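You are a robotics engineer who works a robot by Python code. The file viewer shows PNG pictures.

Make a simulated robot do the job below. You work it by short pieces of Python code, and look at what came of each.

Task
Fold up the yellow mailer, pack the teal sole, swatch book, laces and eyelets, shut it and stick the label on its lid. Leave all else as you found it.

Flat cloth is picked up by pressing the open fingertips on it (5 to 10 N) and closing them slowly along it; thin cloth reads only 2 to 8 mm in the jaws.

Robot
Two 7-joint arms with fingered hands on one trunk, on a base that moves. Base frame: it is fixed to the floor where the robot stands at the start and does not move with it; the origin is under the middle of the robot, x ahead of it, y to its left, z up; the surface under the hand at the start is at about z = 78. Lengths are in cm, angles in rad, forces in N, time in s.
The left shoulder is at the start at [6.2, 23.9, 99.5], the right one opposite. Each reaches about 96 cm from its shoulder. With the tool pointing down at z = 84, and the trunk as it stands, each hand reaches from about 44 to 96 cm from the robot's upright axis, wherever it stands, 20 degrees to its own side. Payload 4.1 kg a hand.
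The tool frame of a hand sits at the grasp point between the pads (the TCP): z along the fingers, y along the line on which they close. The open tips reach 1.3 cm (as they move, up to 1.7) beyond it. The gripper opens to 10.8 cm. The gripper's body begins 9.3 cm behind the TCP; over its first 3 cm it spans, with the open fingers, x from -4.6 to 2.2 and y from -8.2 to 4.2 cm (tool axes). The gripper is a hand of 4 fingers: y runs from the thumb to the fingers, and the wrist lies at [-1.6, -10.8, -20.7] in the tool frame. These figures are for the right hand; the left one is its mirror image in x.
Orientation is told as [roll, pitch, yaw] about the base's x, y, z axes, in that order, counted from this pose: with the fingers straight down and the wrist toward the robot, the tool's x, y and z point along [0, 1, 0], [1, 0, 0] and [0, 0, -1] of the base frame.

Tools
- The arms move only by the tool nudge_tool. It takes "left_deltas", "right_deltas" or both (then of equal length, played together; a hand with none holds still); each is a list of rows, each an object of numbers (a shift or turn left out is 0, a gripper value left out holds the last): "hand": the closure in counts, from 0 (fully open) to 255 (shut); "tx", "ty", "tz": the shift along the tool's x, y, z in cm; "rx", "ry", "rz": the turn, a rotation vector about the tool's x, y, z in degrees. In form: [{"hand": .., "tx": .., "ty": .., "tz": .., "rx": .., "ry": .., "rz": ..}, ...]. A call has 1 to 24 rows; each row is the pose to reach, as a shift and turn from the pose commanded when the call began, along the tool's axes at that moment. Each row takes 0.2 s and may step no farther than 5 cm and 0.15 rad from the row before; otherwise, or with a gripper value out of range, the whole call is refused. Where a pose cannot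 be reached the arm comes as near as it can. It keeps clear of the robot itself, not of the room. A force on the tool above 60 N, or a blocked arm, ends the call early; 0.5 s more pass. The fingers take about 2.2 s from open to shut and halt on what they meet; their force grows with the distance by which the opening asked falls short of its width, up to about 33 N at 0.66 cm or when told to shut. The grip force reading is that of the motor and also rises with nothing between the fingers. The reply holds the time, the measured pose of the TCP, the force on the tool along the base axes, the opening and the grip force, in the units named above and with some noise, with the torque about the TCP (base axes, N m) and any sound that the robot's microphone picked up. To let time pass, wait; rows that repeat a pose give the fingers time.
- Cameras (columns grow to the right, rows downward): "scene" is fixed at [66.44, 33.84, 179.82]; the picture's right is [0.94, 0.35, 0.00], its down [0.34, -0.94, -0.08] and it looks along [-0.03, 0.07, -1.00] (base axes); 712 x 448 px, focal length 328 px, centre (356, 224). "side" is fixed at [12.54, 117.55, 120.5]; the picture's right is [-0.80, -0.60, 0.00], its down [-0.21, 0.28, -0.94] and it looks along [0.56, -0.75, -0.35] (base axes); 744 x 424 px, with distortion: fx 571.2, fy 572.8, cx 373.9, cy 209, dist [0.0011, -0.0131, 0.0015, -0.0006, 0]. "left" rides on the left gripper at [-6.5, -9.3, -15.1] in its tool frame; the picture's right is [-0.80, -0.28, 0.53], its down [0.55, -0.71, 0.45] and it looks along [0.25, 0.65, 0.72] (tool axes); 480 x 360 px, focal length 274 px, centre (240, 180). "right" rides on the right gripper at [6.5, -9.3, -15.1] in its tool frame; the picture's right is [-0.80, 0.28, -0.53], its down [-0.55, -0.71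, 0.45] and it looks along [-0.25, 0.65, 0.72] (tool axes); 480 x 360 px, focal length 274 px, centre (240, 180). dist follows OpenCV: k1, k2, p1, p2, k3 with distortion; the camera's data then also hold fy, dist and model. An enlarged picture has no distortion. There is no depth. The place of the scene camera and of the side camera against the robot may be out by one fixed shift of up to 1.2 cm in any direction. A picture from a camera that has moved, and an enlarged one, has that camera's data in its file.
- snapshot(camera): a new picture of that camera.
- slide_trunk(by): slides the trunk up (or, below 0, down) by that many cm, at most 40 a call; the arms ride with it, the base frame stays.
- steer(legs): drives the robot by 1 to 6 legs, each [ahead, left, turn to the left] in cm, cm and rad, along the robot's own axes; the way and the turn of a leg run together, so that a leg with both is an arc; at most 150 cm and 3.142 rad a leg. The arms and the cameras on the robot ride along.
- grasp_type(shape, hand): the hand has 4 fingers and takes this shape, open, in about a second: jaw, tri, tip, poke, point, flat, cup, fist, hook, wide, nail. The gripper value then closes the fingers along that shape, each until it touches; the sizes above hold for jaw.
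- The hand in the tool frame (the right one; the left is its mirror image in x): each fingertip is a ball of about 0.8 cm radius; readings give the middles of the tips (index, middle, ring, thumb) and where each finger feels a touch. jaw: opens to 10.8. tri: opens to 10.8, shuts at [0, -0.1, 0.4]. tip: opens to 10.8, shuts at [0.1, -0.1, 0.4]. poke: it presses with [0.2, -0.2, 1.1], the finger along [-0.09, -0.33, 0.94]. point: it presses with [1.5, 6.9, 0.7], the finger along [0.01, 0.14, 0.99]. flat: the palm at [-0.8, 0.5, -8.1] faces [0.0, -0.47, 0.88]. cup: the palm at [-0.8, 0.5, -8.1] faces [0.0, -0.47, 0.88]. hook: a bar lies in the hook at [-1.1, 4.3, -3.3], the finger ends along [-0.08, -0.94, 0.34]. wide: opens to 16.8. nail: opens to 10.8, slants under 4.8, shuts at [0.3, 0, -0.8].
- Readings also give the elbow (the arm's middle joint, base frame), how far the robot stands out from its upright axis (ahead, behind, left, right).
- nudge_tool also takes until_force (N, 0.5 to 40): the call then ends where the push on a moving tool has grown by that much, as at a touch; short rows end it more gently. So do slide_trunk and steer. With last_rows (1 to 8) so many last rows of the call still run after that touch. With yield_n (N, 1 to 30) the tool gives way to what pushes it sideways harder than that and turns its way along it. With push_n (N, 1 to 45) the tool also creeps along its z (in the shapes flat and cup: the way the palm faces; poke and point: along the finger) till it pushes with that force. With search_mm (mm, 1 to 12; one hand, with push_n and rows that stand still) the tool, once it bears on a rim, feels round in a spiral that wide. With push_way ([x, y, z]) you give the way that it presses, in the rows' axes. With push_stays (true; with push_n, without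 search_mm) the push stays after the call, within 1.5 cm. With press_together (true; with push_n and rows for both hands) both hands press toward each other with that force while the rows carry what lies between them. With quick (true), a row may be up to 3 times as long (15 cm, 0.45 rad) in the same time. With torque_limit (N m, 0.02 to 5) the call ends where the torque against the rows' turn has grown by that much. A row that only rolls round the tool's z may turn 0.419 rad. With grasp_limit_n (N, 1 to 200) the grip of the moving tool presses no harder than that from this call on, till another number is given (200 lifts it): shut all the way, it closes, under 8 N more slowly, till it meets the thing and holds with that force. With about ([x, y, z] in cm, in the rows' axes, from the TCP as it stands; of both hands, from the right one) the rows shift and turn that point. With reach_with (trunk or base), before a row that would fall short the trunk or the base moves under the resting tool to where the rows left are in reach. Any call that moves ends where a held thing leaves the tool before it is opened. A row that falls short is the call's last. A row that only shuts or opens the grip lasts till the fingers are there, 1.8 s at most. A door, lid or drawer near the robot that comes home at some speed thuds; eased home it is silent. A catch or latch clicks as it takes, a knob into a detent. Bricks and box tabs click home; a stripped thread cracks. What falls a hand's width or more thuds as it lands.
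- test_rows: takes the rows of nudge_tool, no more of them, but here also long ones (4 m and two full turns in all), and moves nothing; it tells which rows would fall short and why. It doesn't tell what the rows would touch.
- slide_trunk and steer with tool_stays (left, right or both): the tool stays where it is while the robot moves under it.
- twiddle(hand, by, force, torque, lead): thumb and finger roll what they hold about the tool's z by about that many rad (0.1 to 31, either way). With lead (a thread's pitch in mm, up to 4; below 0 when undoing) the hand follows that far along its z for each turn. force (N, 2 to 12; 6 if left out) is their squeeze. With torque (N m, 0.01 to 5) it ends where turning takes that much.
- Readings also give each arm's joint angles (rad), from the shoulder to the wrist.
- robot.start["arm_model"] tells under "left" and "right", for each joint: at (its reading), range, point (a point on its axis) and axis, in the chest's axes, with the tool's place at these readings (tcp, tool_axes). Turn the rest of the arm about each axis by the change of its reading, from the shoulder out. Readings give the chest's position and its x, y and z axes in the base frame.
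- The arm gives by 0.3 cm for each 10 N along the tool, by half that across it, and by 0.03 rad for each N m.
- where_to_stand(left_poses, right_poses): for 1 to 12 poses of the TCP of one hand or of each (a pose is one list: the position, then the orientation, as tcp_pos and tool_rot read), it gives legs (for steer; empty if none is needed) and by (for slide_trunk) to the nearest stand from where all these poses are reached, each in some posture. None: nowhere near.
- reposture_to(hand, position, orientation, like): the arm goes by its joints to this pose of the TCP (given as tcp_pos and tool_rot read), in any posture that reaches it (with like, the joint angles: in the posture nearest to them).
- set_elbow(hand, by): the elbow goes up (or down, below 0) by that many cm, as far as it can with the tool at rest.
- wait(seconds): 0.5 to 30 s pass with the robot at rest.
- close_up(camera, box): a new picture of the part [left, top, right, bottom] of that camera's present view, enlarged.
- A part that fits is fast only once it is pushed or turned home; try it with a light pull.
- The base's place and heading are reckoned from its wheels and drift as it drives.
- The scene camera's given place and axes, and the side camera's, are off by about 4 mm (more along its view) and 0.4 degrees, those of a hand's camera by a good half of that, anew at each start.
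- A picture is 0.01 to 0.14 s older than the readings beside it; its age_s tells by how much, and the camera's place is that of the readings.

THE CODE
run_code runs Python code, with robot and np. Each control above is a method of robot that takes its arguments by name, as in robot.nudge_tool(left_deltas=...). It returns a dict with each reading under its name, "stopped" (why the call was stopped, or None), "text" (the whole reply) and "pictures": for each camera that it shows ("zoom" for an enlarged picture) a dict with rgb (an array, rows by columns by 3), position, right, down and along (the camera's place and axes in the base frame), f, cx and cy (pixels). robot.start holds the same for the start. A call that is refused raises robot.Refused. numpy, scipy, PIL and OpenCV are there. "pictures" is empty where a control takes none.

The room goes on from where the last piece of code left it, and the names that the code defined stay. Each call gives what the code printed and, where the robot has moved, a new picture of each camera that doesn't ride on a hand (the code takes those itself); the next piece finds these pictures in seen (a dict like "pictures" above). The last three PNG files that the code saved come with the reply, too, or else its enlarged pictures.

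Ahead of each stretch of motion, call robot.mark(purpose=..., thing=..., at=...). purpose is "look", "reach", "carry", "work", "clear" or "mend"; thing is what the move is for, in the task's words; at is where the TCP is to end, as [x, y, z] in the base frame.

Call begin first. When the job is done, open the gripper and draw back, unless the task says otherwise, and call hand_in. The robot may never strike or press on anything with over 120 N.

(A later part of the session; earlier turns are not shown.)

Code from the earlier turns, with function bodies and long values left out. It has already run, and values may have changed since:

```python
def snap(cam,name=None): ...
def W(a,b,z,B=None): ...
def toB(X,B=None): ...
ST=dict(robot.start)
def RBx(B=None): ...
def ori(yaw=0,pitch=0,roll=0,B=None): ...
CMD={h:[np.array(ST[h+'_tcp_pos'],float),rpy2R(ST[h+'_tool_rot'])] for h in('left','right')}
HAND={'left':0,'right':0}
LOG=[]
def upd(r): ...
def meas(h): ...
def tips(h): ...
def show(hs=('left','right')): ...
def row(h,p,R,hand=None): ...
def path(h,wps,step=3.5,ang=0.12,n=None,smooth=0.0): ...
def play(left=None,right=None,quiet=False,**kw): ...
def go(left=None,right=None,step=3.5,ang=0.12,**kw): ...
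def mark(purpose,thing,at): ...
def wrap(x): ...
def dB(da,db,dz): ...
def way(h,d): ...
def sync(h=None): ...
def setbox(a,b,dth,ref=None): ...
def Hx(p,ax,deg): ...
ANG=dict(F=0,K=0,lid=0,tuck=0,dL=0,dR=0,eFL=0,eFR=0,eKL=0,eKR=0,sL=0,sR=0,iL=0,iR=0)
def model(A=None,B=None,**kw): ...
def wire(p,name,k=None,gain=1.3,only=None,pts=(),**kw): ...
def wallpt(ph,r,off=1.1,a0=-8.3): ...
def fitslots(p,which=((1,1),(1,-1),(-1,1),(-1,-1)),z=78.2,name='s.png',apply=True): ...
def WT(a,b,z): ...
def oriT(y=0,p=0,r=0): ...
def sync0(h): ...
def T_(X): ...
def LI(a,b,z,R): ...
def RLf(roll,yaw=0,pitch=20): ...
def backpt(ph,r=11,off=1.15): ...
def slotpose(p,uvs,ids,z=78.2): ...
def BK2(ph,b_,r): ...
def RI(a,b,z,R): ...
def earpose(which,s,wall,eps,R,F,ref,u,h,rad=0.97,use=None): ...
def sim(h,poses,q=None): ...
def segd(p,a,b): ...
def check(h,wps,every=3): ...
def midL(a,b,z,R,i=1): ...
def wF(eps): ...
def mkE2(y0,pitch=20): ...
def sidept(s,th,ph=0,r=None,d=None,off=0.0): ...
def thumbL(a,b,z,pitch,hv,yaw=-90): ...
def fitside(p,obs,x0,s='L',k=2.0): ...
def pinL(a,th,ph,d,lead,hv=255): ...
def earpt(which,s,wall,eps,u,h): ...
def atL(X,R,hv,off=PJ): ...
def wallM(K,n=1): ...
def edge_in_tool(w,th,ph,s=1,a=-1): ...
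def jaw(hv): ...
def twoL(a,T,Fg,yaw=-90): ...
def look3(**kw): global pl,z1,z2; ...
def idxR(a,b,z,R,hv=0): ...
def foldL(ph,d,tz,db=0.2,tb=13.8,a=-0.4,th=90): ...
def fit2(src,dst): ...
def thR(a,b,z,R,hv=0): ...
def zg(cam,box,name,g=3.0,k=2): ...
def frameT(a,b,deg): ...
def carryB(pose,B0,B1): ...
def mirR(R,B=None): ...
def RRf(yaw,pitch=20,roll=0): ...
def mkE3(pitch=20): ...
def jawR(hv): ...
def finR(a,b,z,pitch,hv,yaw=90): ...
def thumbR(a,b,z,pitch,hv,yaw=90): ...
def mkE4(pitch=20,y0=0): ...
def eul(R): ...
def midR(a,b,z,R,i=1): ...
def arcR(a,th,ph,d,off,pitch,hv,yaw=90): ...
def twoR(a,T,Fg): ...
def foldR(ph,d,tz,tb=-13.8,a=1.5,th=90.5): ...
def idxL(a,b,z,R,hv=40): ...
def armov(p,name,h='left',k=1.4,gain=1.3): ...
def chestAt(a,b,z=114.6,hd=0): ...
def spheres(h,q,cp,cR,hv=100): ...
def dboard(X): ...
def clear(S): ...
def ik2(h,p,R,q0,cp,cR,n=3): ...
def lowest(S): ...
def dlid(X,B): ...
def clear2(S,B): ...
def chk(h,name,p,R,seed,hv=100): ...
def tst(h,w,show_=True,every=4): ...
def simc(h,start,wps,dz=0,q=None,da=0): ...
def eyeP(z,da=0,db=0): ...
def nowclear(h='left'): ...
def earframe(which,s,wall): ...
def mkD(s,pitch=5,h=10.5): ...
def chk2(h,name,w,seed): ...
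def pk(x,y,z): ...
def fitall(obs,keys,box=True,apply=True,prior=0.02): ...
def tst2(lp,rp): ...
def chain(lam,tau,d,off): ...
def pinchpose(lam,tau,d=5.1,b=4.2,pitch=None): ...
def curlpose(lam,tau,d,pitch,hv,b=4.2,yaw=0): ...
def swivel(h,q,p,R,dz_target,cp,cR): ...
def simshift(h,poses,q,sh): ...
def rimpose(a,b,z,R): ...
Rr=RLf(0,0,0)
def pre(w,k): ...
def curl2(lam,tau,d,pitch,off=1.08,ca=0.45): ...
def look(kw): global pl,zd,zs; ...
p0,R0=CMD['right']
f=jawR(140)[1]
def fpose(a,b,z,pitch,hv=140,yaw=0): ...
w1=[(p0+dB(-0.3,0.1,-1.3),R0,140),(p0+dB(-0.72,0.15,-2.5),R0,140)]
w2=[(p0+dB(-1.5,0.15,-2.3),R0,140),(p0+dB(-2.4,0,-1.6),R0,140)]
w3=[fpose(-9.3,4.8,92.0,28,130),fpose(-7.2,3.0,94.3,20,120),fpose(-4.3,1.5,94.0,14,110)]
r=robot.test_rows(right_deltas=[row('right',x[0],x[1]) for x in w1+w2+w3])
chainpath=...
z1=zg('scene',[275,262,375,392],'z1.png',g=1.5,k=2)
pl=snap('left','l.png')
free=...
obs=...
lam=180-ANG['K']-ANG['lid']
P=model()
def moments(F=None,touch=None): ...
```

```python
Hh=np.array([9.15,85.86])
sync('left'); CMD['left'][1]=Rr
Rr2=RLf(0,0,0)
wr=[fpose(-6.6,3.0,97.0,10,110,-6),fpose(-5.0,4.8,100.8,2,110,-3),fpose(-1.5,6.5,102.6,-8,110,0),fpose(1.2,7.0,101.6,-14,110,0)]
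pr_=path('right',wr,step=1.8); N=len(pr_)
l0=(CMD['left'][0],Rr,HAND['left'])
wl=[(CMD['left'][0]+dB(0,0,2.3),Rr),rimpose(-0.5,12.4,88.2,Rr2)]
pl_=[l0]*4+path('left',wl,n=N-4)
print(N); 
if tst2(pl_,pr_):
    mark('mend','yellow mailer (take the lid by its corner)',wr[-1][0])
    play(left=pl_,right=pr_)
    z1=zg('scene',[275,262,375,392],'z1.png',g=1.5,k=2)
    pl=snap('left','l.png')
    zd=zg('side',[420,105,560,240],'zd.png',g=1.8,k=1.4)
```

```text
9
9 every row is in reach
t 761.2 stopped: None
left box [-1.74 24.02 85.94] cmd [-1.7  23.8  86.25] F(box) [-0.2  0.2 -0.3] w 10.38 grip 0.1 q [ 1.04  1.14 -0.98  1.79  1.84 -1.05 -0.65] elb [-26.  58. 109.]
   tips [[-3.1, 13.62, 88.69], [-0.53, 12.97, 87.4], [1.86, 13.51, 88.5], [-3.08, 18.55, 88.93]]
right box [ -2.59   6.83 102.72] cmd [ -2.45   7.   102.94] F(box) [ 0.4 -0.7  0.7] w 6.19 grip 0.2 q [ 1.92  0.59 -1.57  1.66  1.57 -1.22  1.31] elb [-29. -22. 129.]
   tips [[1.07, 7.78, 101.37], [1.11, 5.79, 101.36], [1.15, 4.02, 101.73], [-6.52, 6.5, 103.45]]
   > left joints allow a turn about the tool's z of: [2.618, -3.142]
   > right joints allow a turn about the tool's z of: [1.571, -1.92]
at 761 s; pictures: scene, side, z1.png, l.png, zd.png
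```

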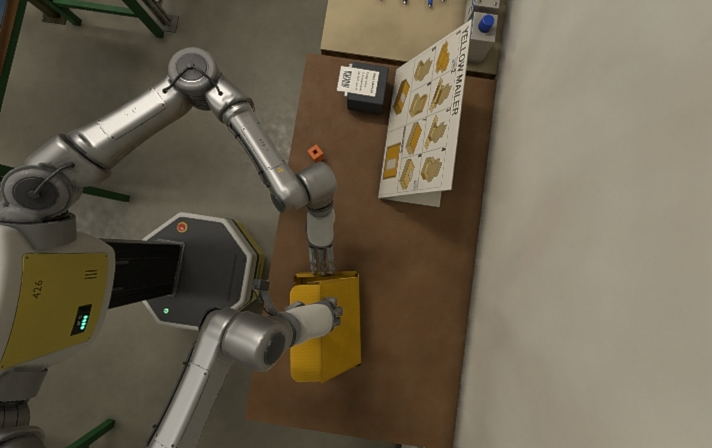

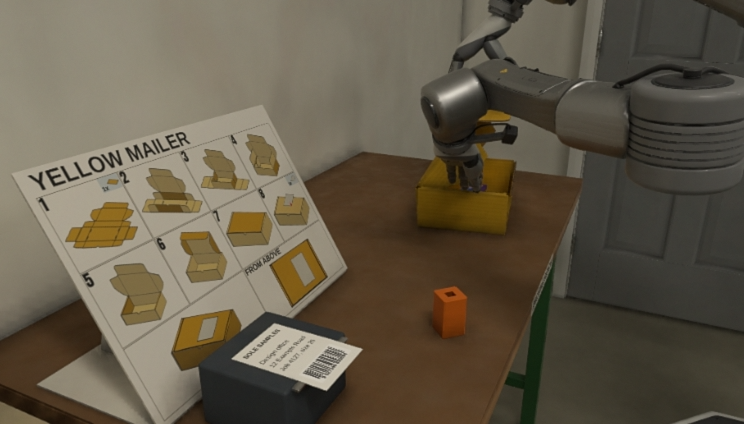

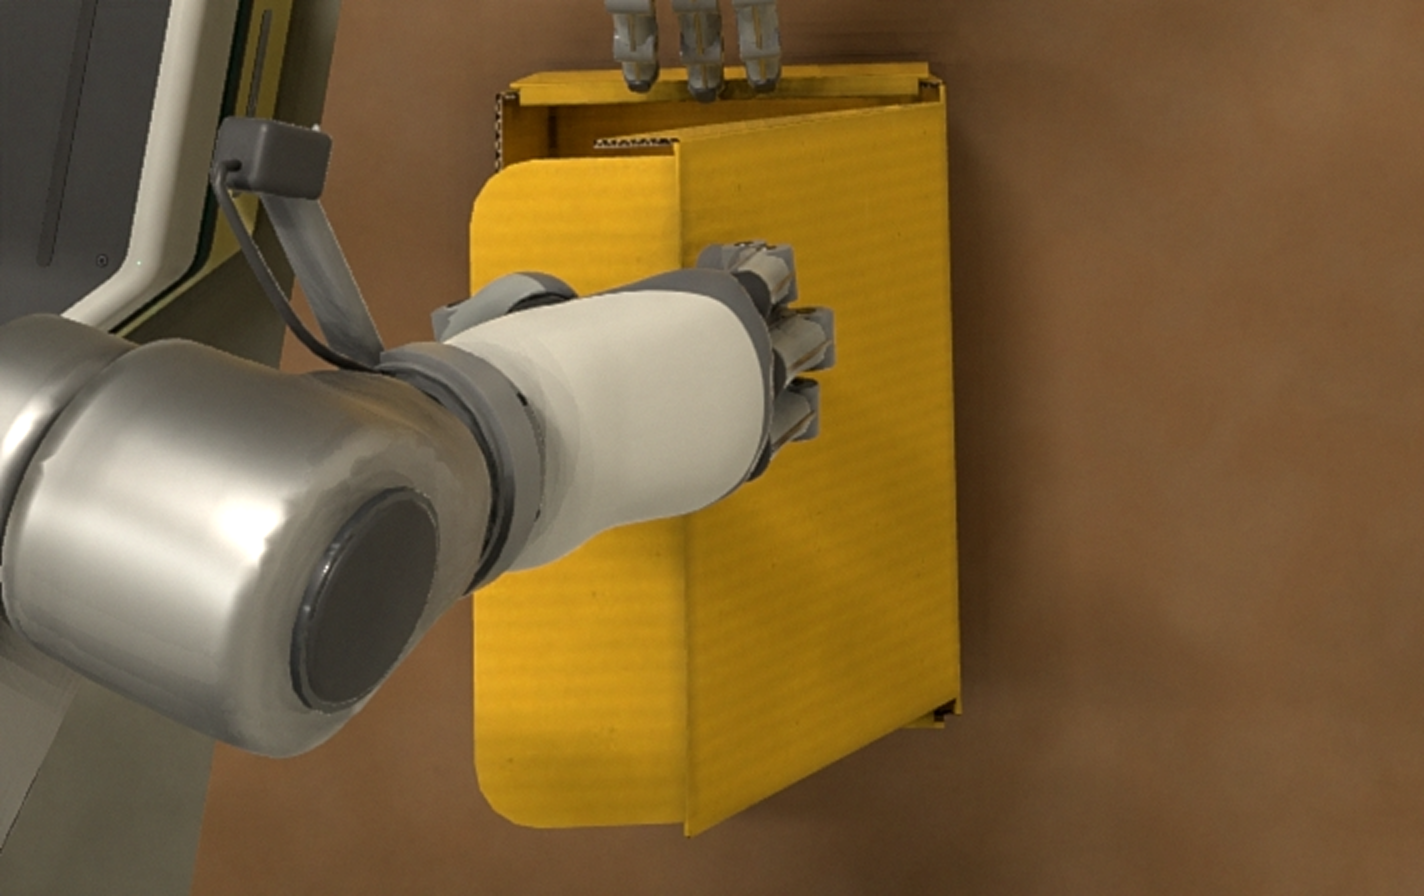

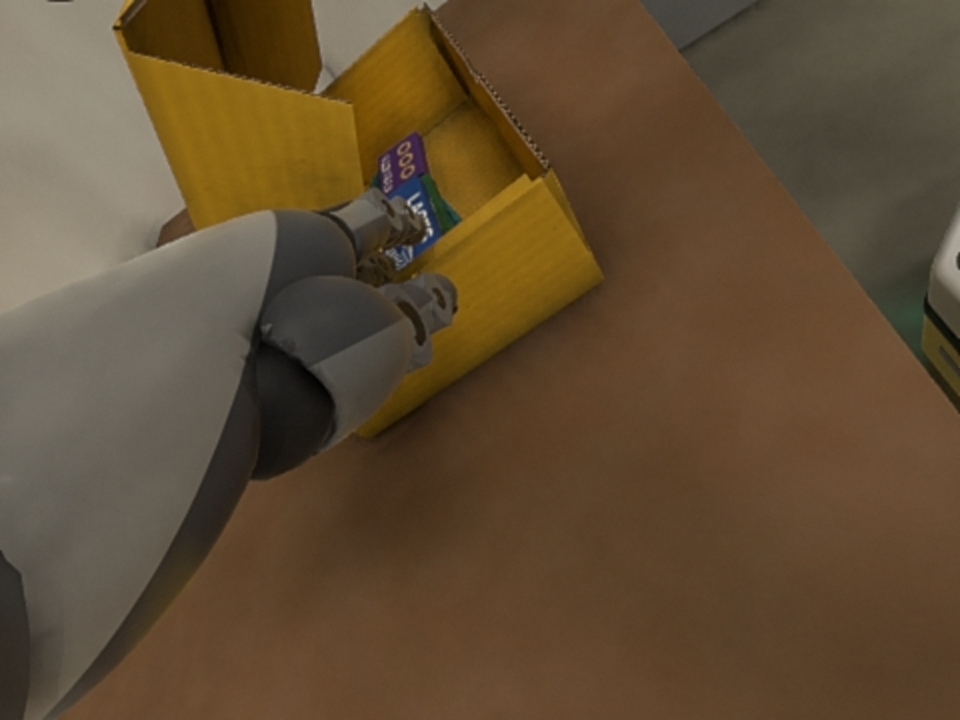

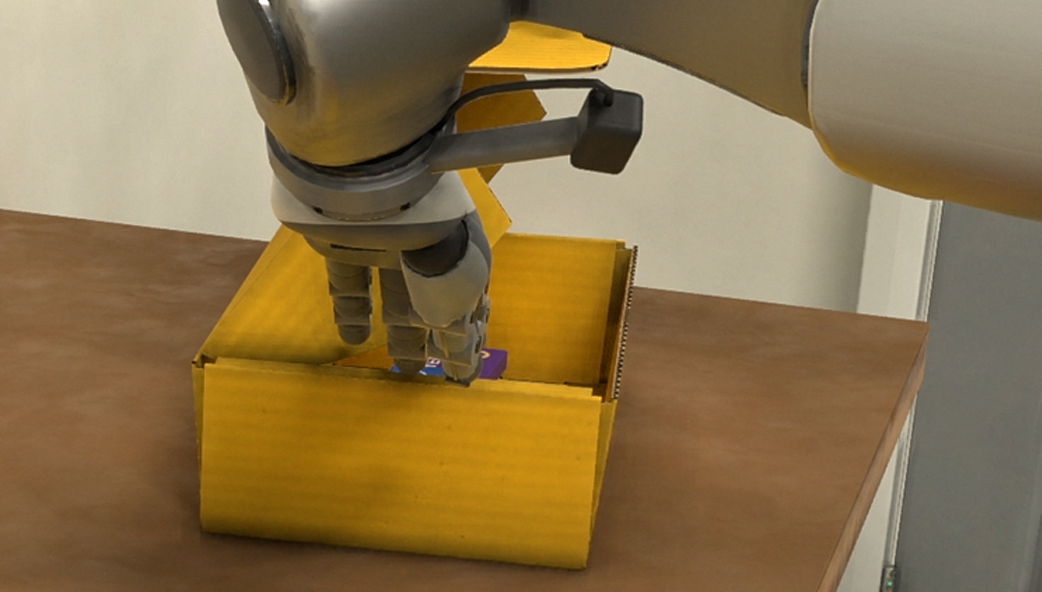

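```python
ANG['lid']=180-85-52; ANG['tuck']=52
obs=[(z1,'F',2,(498/2,96/2)),(z1,'lid',2,(677/2,142/2)),(z1,'lid',3,(688/2,836/2)),(z1,'K',2,(943/2,87/2)),(z1,'K',3,(960/2,713/2)),
     (z1,'tuck',4,(470/2,215/2)),(z1,'tuck',5,(475/2,765/2)),
     (pl,'F',2,(550/2,169/2)),(pl,'F',3,(425/2,6/2)),(pl,'lid',2,(117/2,28/2)),(pl,'dL',5,(353/2,103/2)),(pl,'base',1,(604/2,280/2))]
fitall(obs,['lid','tuck','F','K'],prior=0.3)
lam=180-ANG['K']-ANG['lid']; print('lam',lam)
P=model(); print(np.round(toB(P['tuck']),2)[[1,4]],np.round(toB(P['F']),2)[2],np.round(toB(P['lid']),2)[1])
wire(z1,'w1.png',k=1.6,only=['lid','tuck','F','K','base'],pts=np.vstack([tips('right'),tips('left')]))
wire(zd,'w2.png',k=1.4,only=['lid','tuck','F','K','base','dL','dR'],pts=tips('left'))
print(ST['left_fingertips'])
```

```text
shift [-0.23  0.05 -0.06] {'lid': np.float64(42.1), 'tuck': np.float64(56.0), 'F': np.float64(85.6), 'K': np.float64(83.1)} res cm [-0.23  0.07 -0.11  0.08 -0.07 -0.13 -0.11 -0.05 -0.12 -0.04 -0.06  0.12 -0.04 -0.03 -0.14  0.02 -0.11 -0.   -0.09  0.32 -0.17  0.14 -0.09 -0.06]
BOX [ 2.74 -9.16] 10.0
lam 54.786030601214094
[[-0.09 11.25 99.28]
 [-7.39  9.3  99.13]] [-9.04 12.5  85.83] [ 9.39 11.7  85.84]
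[[-1.36, 10.39, -2.76], [1.22, 11.04, -1.49], [3.6, 10.49, -2.61], [-1.35, 5.46, -2.99]]
at 761 s; pictures: w1.png, w2.png
```

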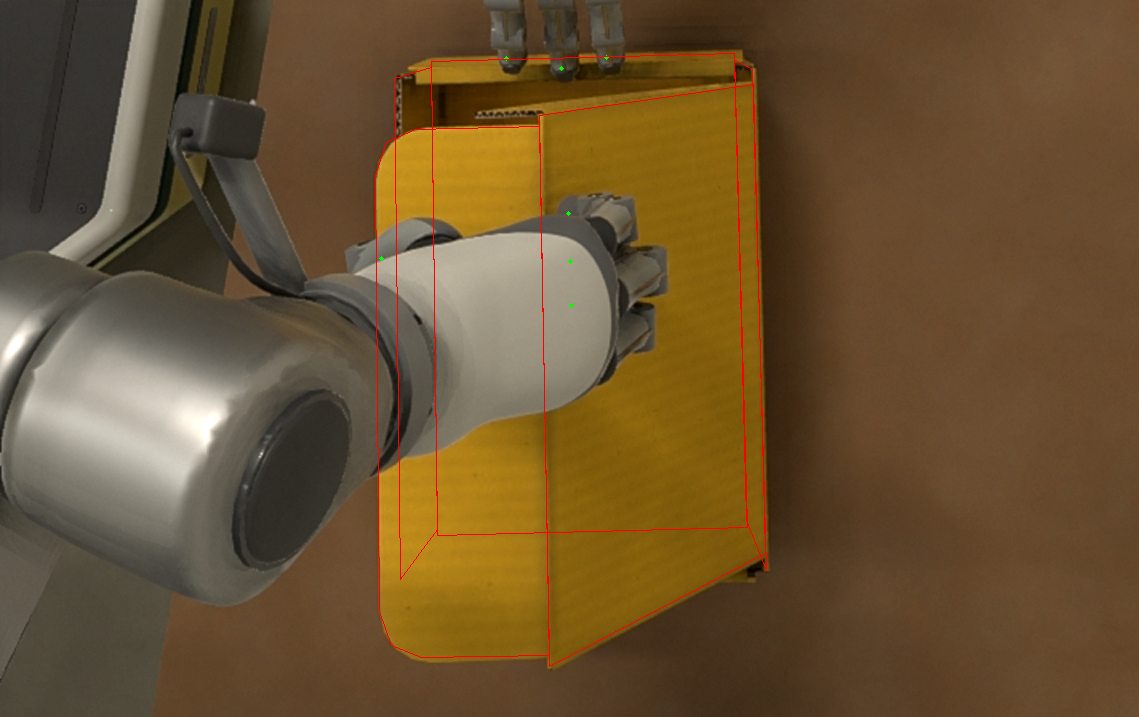

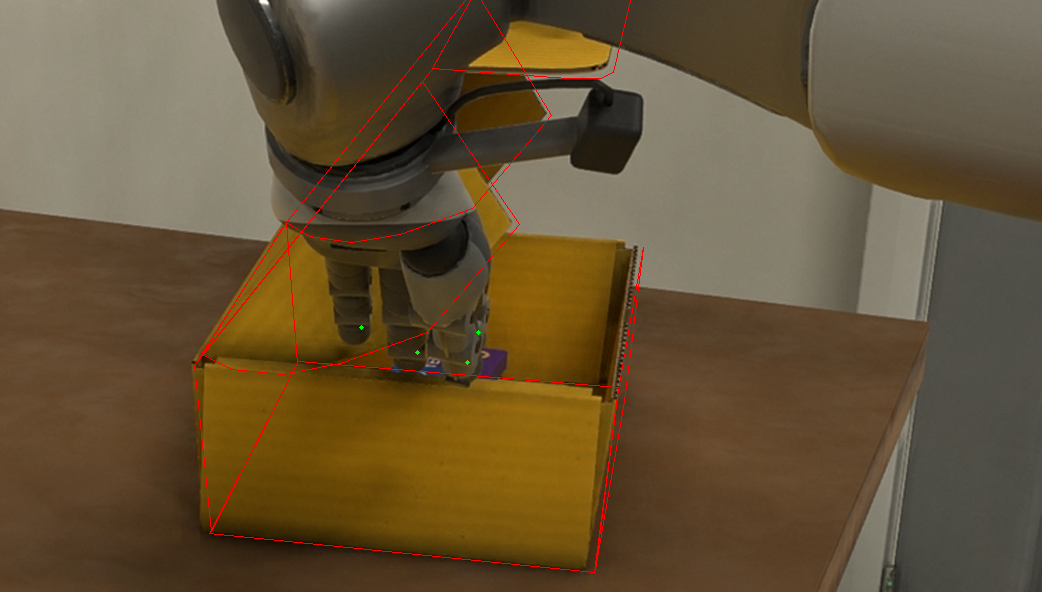

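```python
Hh=np.array([9.33,85.85])
def cgrip(lam,tau,d,hv=110,gap=0.25,b=7.0,offT=1.0,ca=0.0):
    T,C,tip=chain(lam,tau,d,offT); th,f=jawR(hv); Lw=f[1]-th[1]; l=np.radians(lam)
    e=np.array([np.cos(l),-np.sin(l)]); n=np.array([np.sin(l),np.cos(l)]); O=C+(1.05+gap)*n-T
    s=-(O@e)+np.sqrt(Lw**2-(O@n)**2); Fp=T+O+s*e; pit=np.degrees(np.arctan2(*(Fp-T)[::-1]))
    R=ori(0,pit); print((lam,tau),'T',np.round(T,1),'F',np.round(Fp,1),'s',round(s,1),'pitch',round(pit),'tip',np.round(tip,1))
    return (W(T[0]+ca,b,T[1])-R@th,R,hv)
C1=[cgrip(54,57,4.6,gap=0.6),cgrip(44,63,4.6),cgrip(35,75,4.55,ca=.1),cgrip(30,89,4.4,ca=.2),cgrip(27.5,98,4.3,ca=.3)]
r=robot.test_rows(right_deltas=[row('right',x[0],x[1]) for x in C1]); print(r['text'].split('\n')[0])
```

```text
(54, 57) T [-5.  99.9] F [ 2.5 98.1] s 2.5 pitch -14 tip [-7.6 98.8]
(44, 63) T [-7.2 96.7] F [ 0.5 96.2] s 2.9 pitch -4 tip [-9.4 94.9]
(35, 75) T [-8.3 93.1] F [-0.7 94.5] s 3.3 pitch 10 tip [-9.7 90.6]
(30, 89) T [-8.  90.8] F [-0.7 93.2] s 4.1 pitch 18 tip [-8.7 87.8]
(27.5, 98) T [-7.6 89.7] F [-0.4 92.4] s 4.8 pitch 20 tip [-7.7 86.6]
every row is in reach
at 761 s; pictures: scene, side
```

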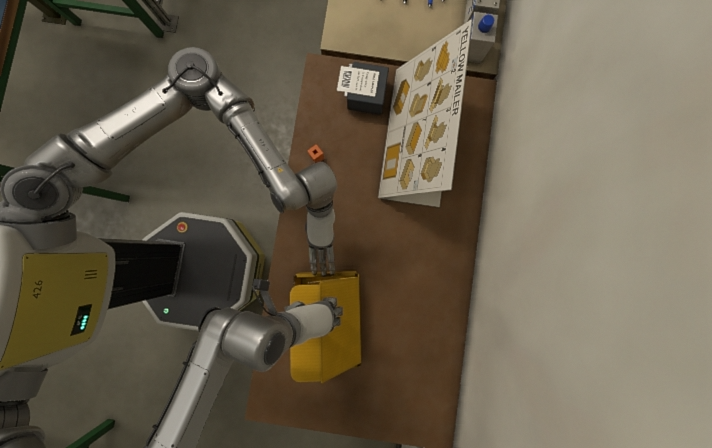

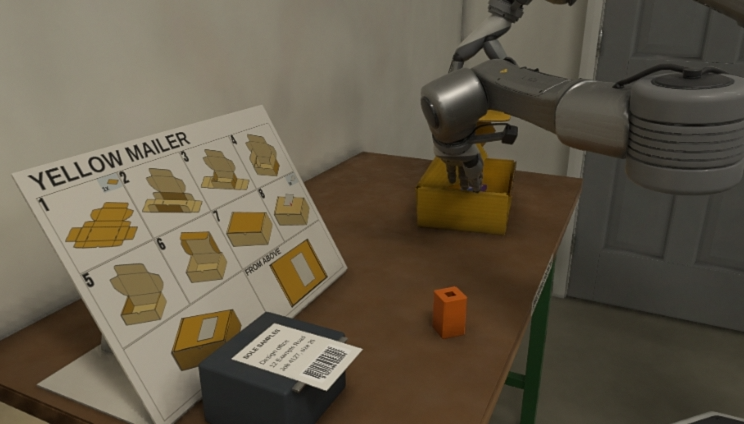

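```python
sync0('left'); p0,R0=CMD['left']; RL_free=R0.copy(); t=toB(tips('left')[1])
mark('work','yellow mailer (hold by the left wall)',p0+dB(0,12.45-t[1],-1.3))
d=dB(0,12.45-t[1],-0.3)
play(left=[(p0+d,R0,HAND['left'])]*6,push_n=12,push_way=way('left',(0,0,-1)),push_stays=True)
C1=C1[:4]+[cgrip(28,96,4.25,ca=.3)]
mark('work','yellow mailer (shut the lid)',C1[-1][0])
go(right=C1,step=1.4,ang=0.09); show(['left'])
ANG['lid']=180-ANG['K']-28; ANG['tuck']=96
z1=zg('scene',[275,262,375,392],'z1.png',g=1.5,k=2); wire(z1,'z1.png',k=2,only=['lid','tuck','F','K'],pts=np.vstack([tips('right'),tips('left')]))
z2=zg('left',[100,0,320,150],'z2.png',g=1.8,k=2); wire(z2,'z2.png',only=['tuck','F','lid'],gain=1.8)
zd=zg('side',[440,135,550,235],'zd.png',g=1.8,k=1.4)
```

```text
t 763.0 stopped: None
left box [-1.68 23.64 84.1 ] cmd [-1.69 23.64 84.03] F(box) [0.4 0.  2. ] w 10.38 grip 0.1 q [ 1.01  1.12 -0.99  1.78  1.82 -1.03 -0.66] elb [-26.  58. 108.]
   tips [[-3.03, 13.27, 86.95], [-0.41, 12.02, 86.84], [1.93, 13.17, 86.78], [-3.02, 18.2, 87.14]]
   > left_mean force: [-0.5, 1.78, 3.28]
   > left_still pressing with: 12
   > left_touch: [-, [1.23, 11.73, -2.08], -, -]
   > right_mean force: [0.01, 0.05, -0.16]
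   > left joints allow a turn about the tool's z of: [2.618, -3.142]
(28, 96) T [-7.7 90. ] F [-0.5 92.5] s 4.7 pitch 19 tip [-7.9 86.8]
t 765.5 stopped: None
right box [-4.5   7.54 91.33] cmd [-3.93  7.41 91.57] F(box) [-3.5 -0.7  2.3] w 6.33 grip 0.0 q [ 1.71  0.58 -1.85  2.05  0.48 -1.29  2.06] elb [-27. -25. 121.]
   tips [[-0.68, 8.5, 92.19], [-0.65, 6.51, 92.22], [-0.81, 4.75, 92.56], [-8.29, 7.14, 89.74]]
   > left_still pressing with: 12
   > left_touch: [-, [1.13, 11.63, -1.77], -, -]
   > right_touch: [-, -, -, [-0.51, -3.59, 0.85]]
   > right joints allow a turn about the tool's z of: [1.396, -4.014]
t 765.5 stopped: None
left box [-1.45 23.44 83.93] cmd [-1.69 23.64 84.03] F(box) [-0.1  1.2 13.4] w 10.38 grip 0.1 q [ 0.99  1.12 -0.97  1.77  1.84 -1.   -0.7 ] elb [-26.  58. 107.]
   tips [[-2.82, 13.19, 87.16], [-0.31, 11.93, 86.76], [2.15, 13.08, 87.03], [-2.81, 18.12, 87.17]]
   > left_still pressing with: 12
   > left_touch: [-, [1.13, 11.63, -1.77], -, -]
   > right_touch: [-, -, -, [-0.51, -3.59, 0.85]]
   > right joints allow a turn about the tool's z of: [1.396, -4.014]
at 765 s; pictures: scene, side, z1.png, z2.png, zd.png
```

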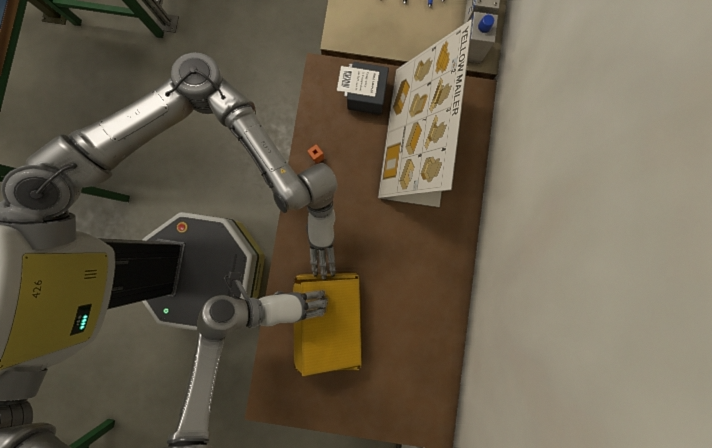

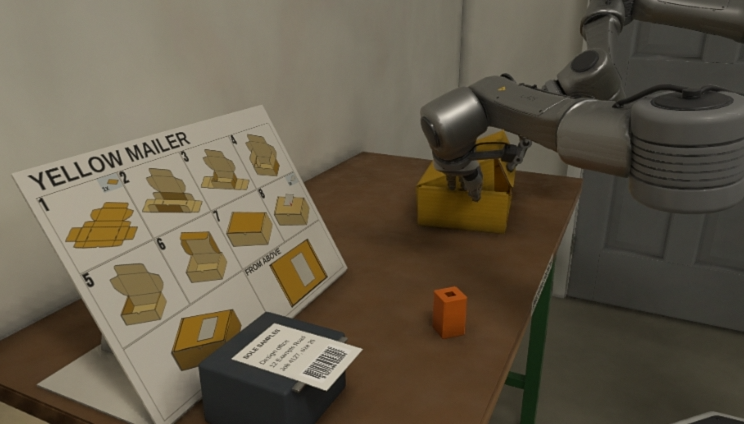

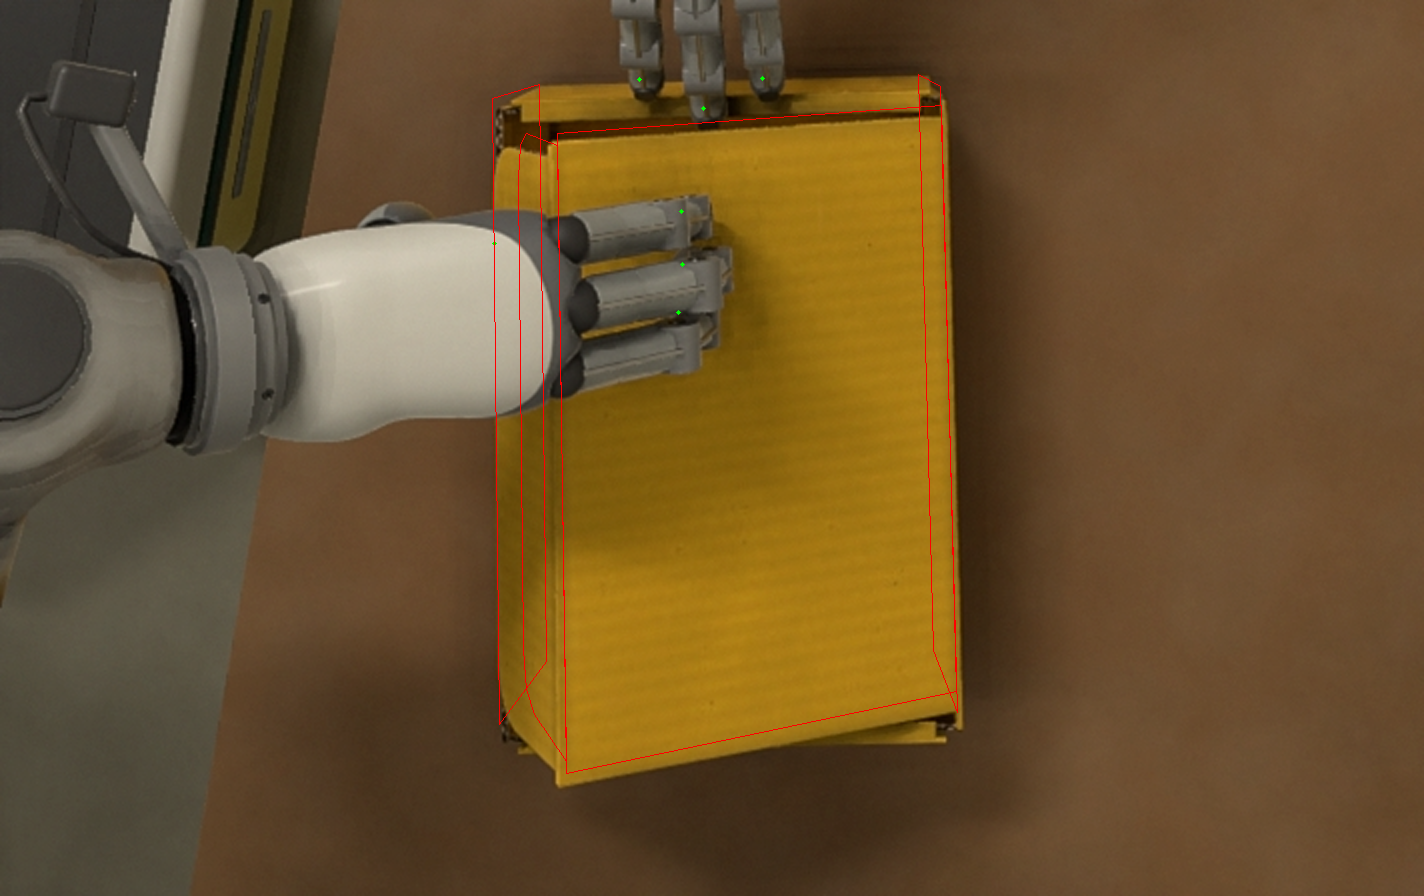

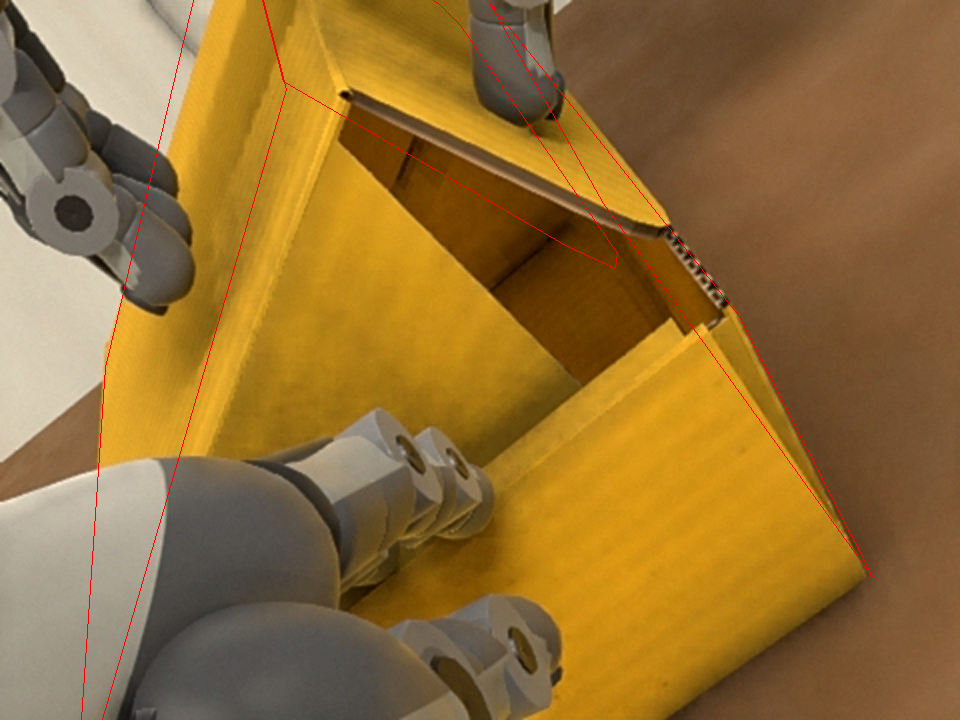

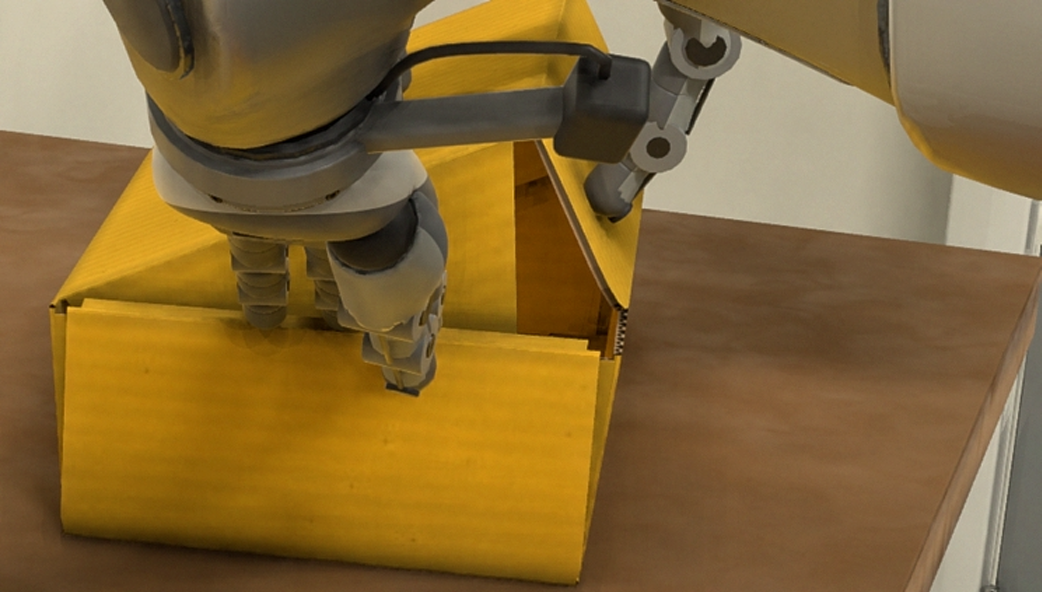

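```python
setbox(0.08,-0.55,0)
p0,R0=CMD['right']
w=[(p0+dB(0.3,0.1,0.03),R0,110),(p0+dB(0.6,0.2,0.0),R0,110)]
mark('work','yellow mailer (tuck in the flap)',w[-1][0])
play(right=w); show(['left'])
ANG['lid']=180-ANG['K']-26.5; ANG['tuck']=96
z1=zg('scene',[275,262,375,392],'z1.png',g=1.5,k=2); wire(z1,'z1.png',k=2,only=['lid','tuck','F','K'],pts=np.vstack([tips('right'),tips('left')]))
z2=zg('left',[100,0,320,150],'z2.png',g=1.8,k=2); wire(z2,'z2.png',only=['tuck','F','lid'],gain=1.8)
zd=zg('side',[440,135,550,235],'zd.png',g=1.8,k=1.4)
```

```text
BOX in table frame [ 2.91 -9.68] 10.01
t 766.4 stopped: None
right box [-3.95  7.97 91.37] cmd [-3.41  8.16 91.57] F(box) [-4.3 -2.4  2.1] w 6.27 grip 0.0 q [ 1.71  0.58 -1.84  2.04  0.49 -1.27  2.05] elb [-27. -25. 121.]
   tips [[-0.13, 8.94, 92.22], [-0.09, 6.96, 92.25], [-0.25, 5.19, 92.59], [-7.62, 7.57, 89.78]]
   > left_still pressing with: 12
   > left_touch: [-, [1.22, 11.54, -1.72], -, -]
   > right_touch: [-, -, -, [-0.44, -3.49, 0.72]]
   > right joints allow a turn about the tool's z of: [1.396, -4.014]
t 766.4 stopped: None
left box [-1.53 23.84 84.03] cmd [-1.77 24.19 84.03] F(box) [ 0.8  1.  12.8] w 10.38 grip 0.0 q [ 0.99  1.12 -0.97  1.78  1.84 -1.   -0.7 ] elb [-26.  59. 107.]
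   tips [[-2.91, 13.59, 87.26], [-0.27, 12.42, 86.68], [2.05, 13.48, 87.13], [-2.9, 18.52, 87.26]]
   > left_still pressing with: 12
   > left_touch: [-, [1.22, 11.54, -1.72], -, -]
   > right_touch: [-, -, -, [-0.44, -3.49, 0.72]]
   > right joints allow a turn about the tool's z of: [1.396, -4.014]
at 766 s; pictures: scene, side, z1.png, z2.png, zd.png
```

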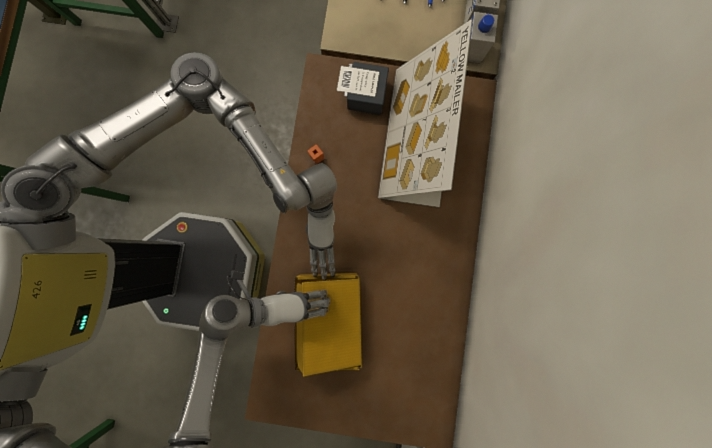

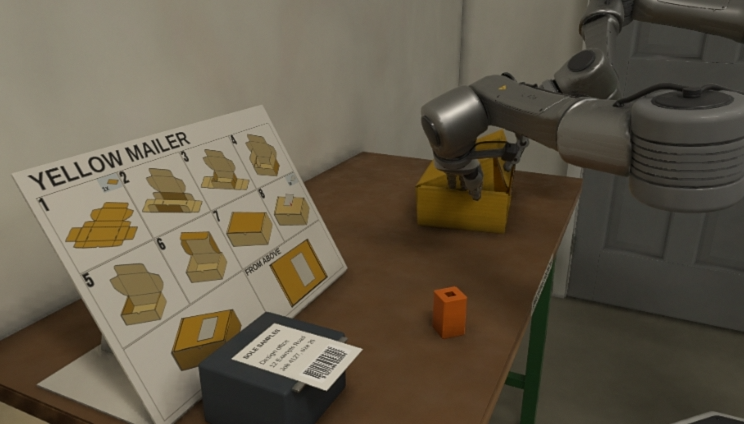

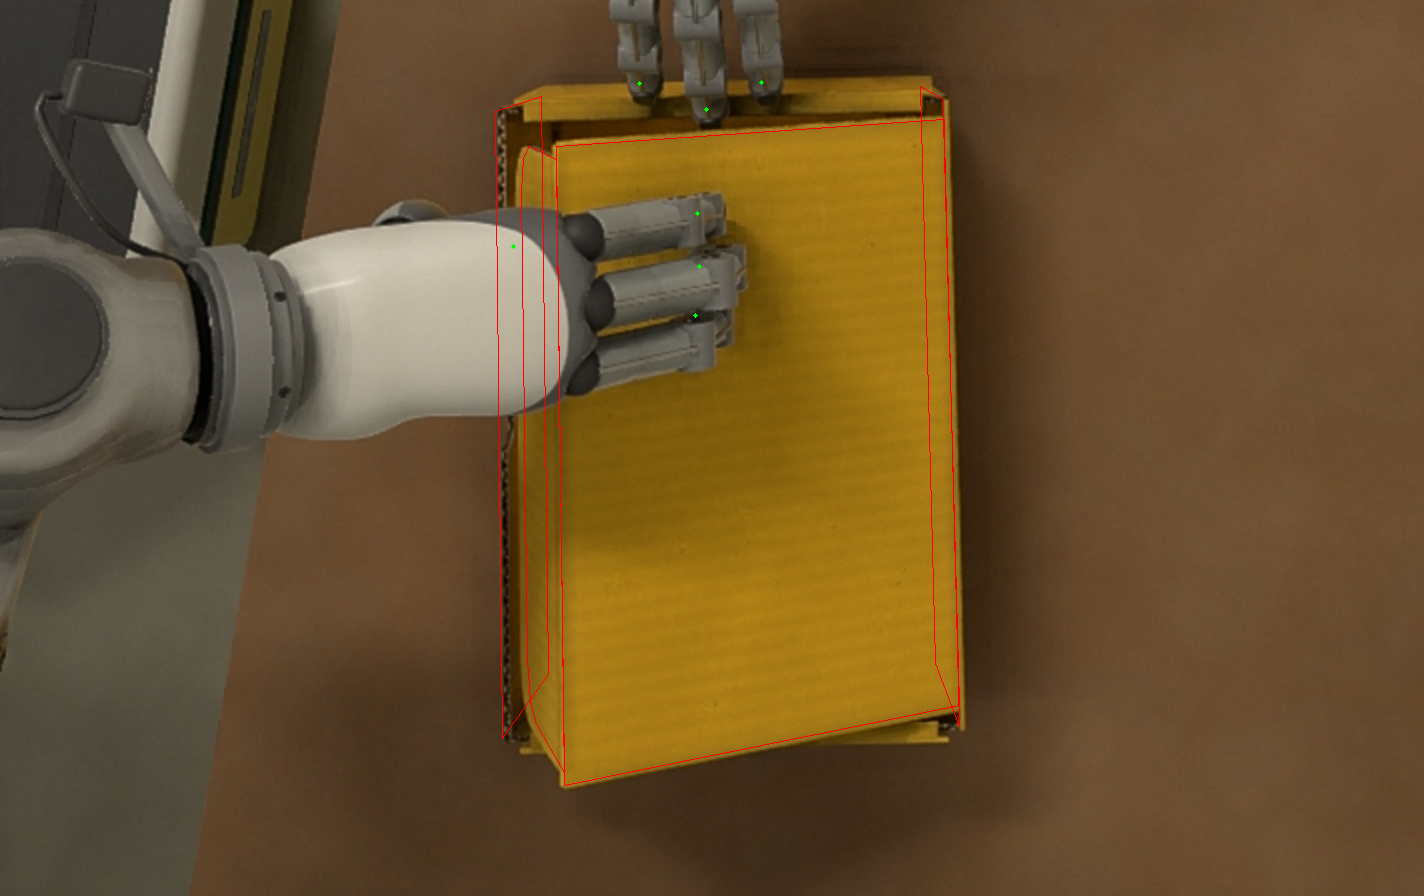

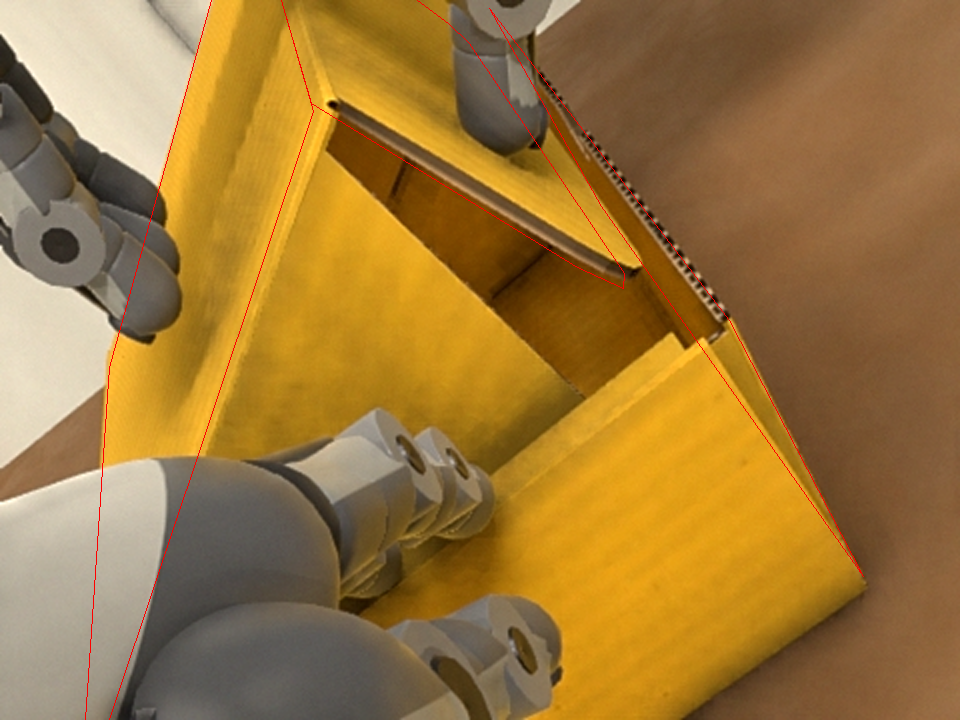

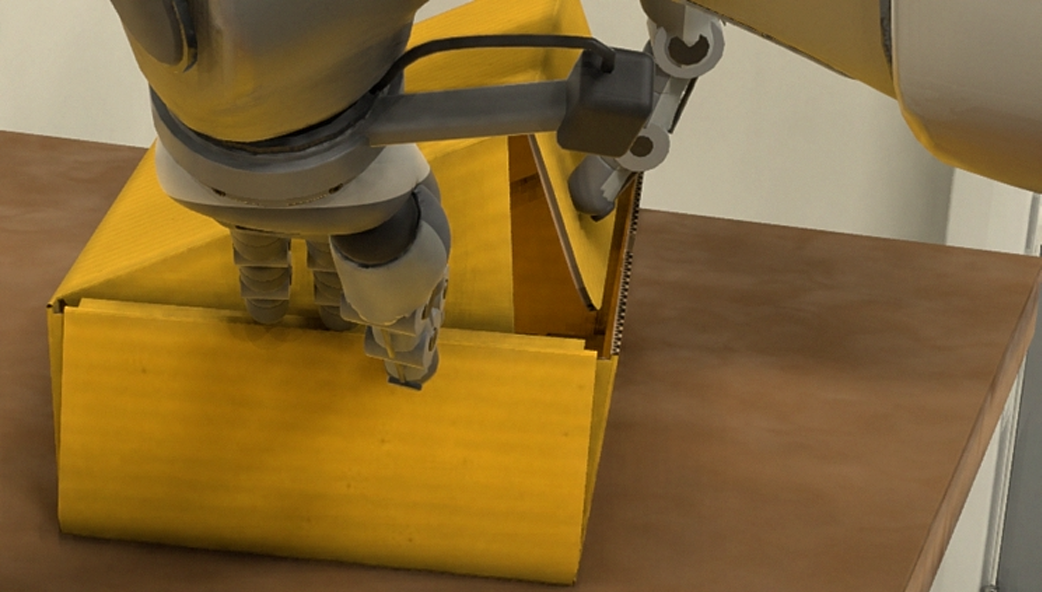

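```python
p0,R0=CMD['right']; bb=toB(p0)[1]
W1=[(p0+dB(-0.35,0,-1.4),R0,110)]
W2=[fpose(-1.0+0.4,bb,89.9+0.2,11,85)]
W3=[fpose(-1.4+0.35,bb,88.6+0.2,4,62),fpose(-1.55+0.3,bb,87.2+0.15,0,60)]
pr_=chainpath('right',(W1,dict(n=3)),(W2,dict(n=3)),(W3,dict(n=5)))
sync('left'); CMD['left'][1]=RL_free
l0=(CMD['left'][0],RL_free,HAND['left'])
pl_=[l0]*5+path('left',[(l0[0]+dB(0,0.6,2.5),RL_free),(l0[0]+dB(0,4,6),RL_free)],n=6)
if tst2(pl_,pr_):
    mark('work','yellow mailer (shut the lid)',W3[-1][0])
    play(left=pl_,right=pr_)
    r=robot.nudge_tool(right_deltas=[{'tz':0.0}]*8,push_n=8,push_stays=True); upd(r); sync('right'); show(['right'])
    ANG['lid']=180-ANG['K']; ANG['tuck']=82
    z1=zg('scene',[275,262,375,392],'z1.png',g=1.5,k=2)
    z2=zg('left',[100,0,380,210],'z2.png',g=1.8,k=2)
    zd=zg('side',[410,145,540,245],'zd.png',g=1.8,k=1.4)
```

```text
11 every row is in reach
t 769.0 stopped: None
left box [-1.71 28.11 89.07] cmd [-1.54 27.81 89.58] F(box) [0.6 0.7 0.9] w 10.38 grip 0.1 q [ 1.04  1.21 -0.92  1.79  1.92 -1.12 -0.7 ] elb [-27.  60. 111.]
   tips [[-3.06, 17.71, 91.8], [-0.58, 16.59, 91.17], [1.9, 17.61, 91.63], [-3.05, 22.64, 92.05]]
right box [-6.47  8.2  87.61] cmd [-6.18  8.16 87.77] F(box) [1.5 0.5 3.3] w 8.45 grip 0.0 q [ 1.72  0.57 -1.8   1.99  0.86 -1.13  1.89] elb [-27. -24. 122.]
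   tips [[-1.57, 9.13, 87.09], [-1.52, 7.22, 87.07], [-1.58, 5.4, 87.53], [-11.36, 7.63, 87.3]]
   > right_touch: [-, [-1.29, 5.07, 1.38], -, -]
   > left joints allow a turn about the tool's z of: [2.618, -3.142]
   > right joints allow a turn about the tool's z of: [1.745, -1.047]
t 771.0 stopped: None
right box [-6.49  8.25 87.04] cmd [-6.49  8.25 86.79] F(box) [-0.  -0.1  7.1] w 8.29 grip 0.1 q [ 1.71  0.56 -1.81  1.98  0.84 -1.14  1.89] elb [-27. -24. 121.]
   tips [[-1.61, 9.03, 86.52], [-1.73, 7.25, 86.72], [-1.61, 5.44, 87.0], [-11.38, 7.69, 86.71]]
   > left_mean force: [-0.04, -0.06, 0.12]
   > right_mean force: [0.42, 0.02, 3.66]
   > right_still pressing with: 8
   > right_touch: [[1.32, 5.26, 1.19], [-1.3, 4.68, 1.16], -, -]
   > right joints allow a turn about the tool's z of: [1.745, -1.047]
at 771 s; pictures: scene, side, z1.png, z2.png, zd.png
```

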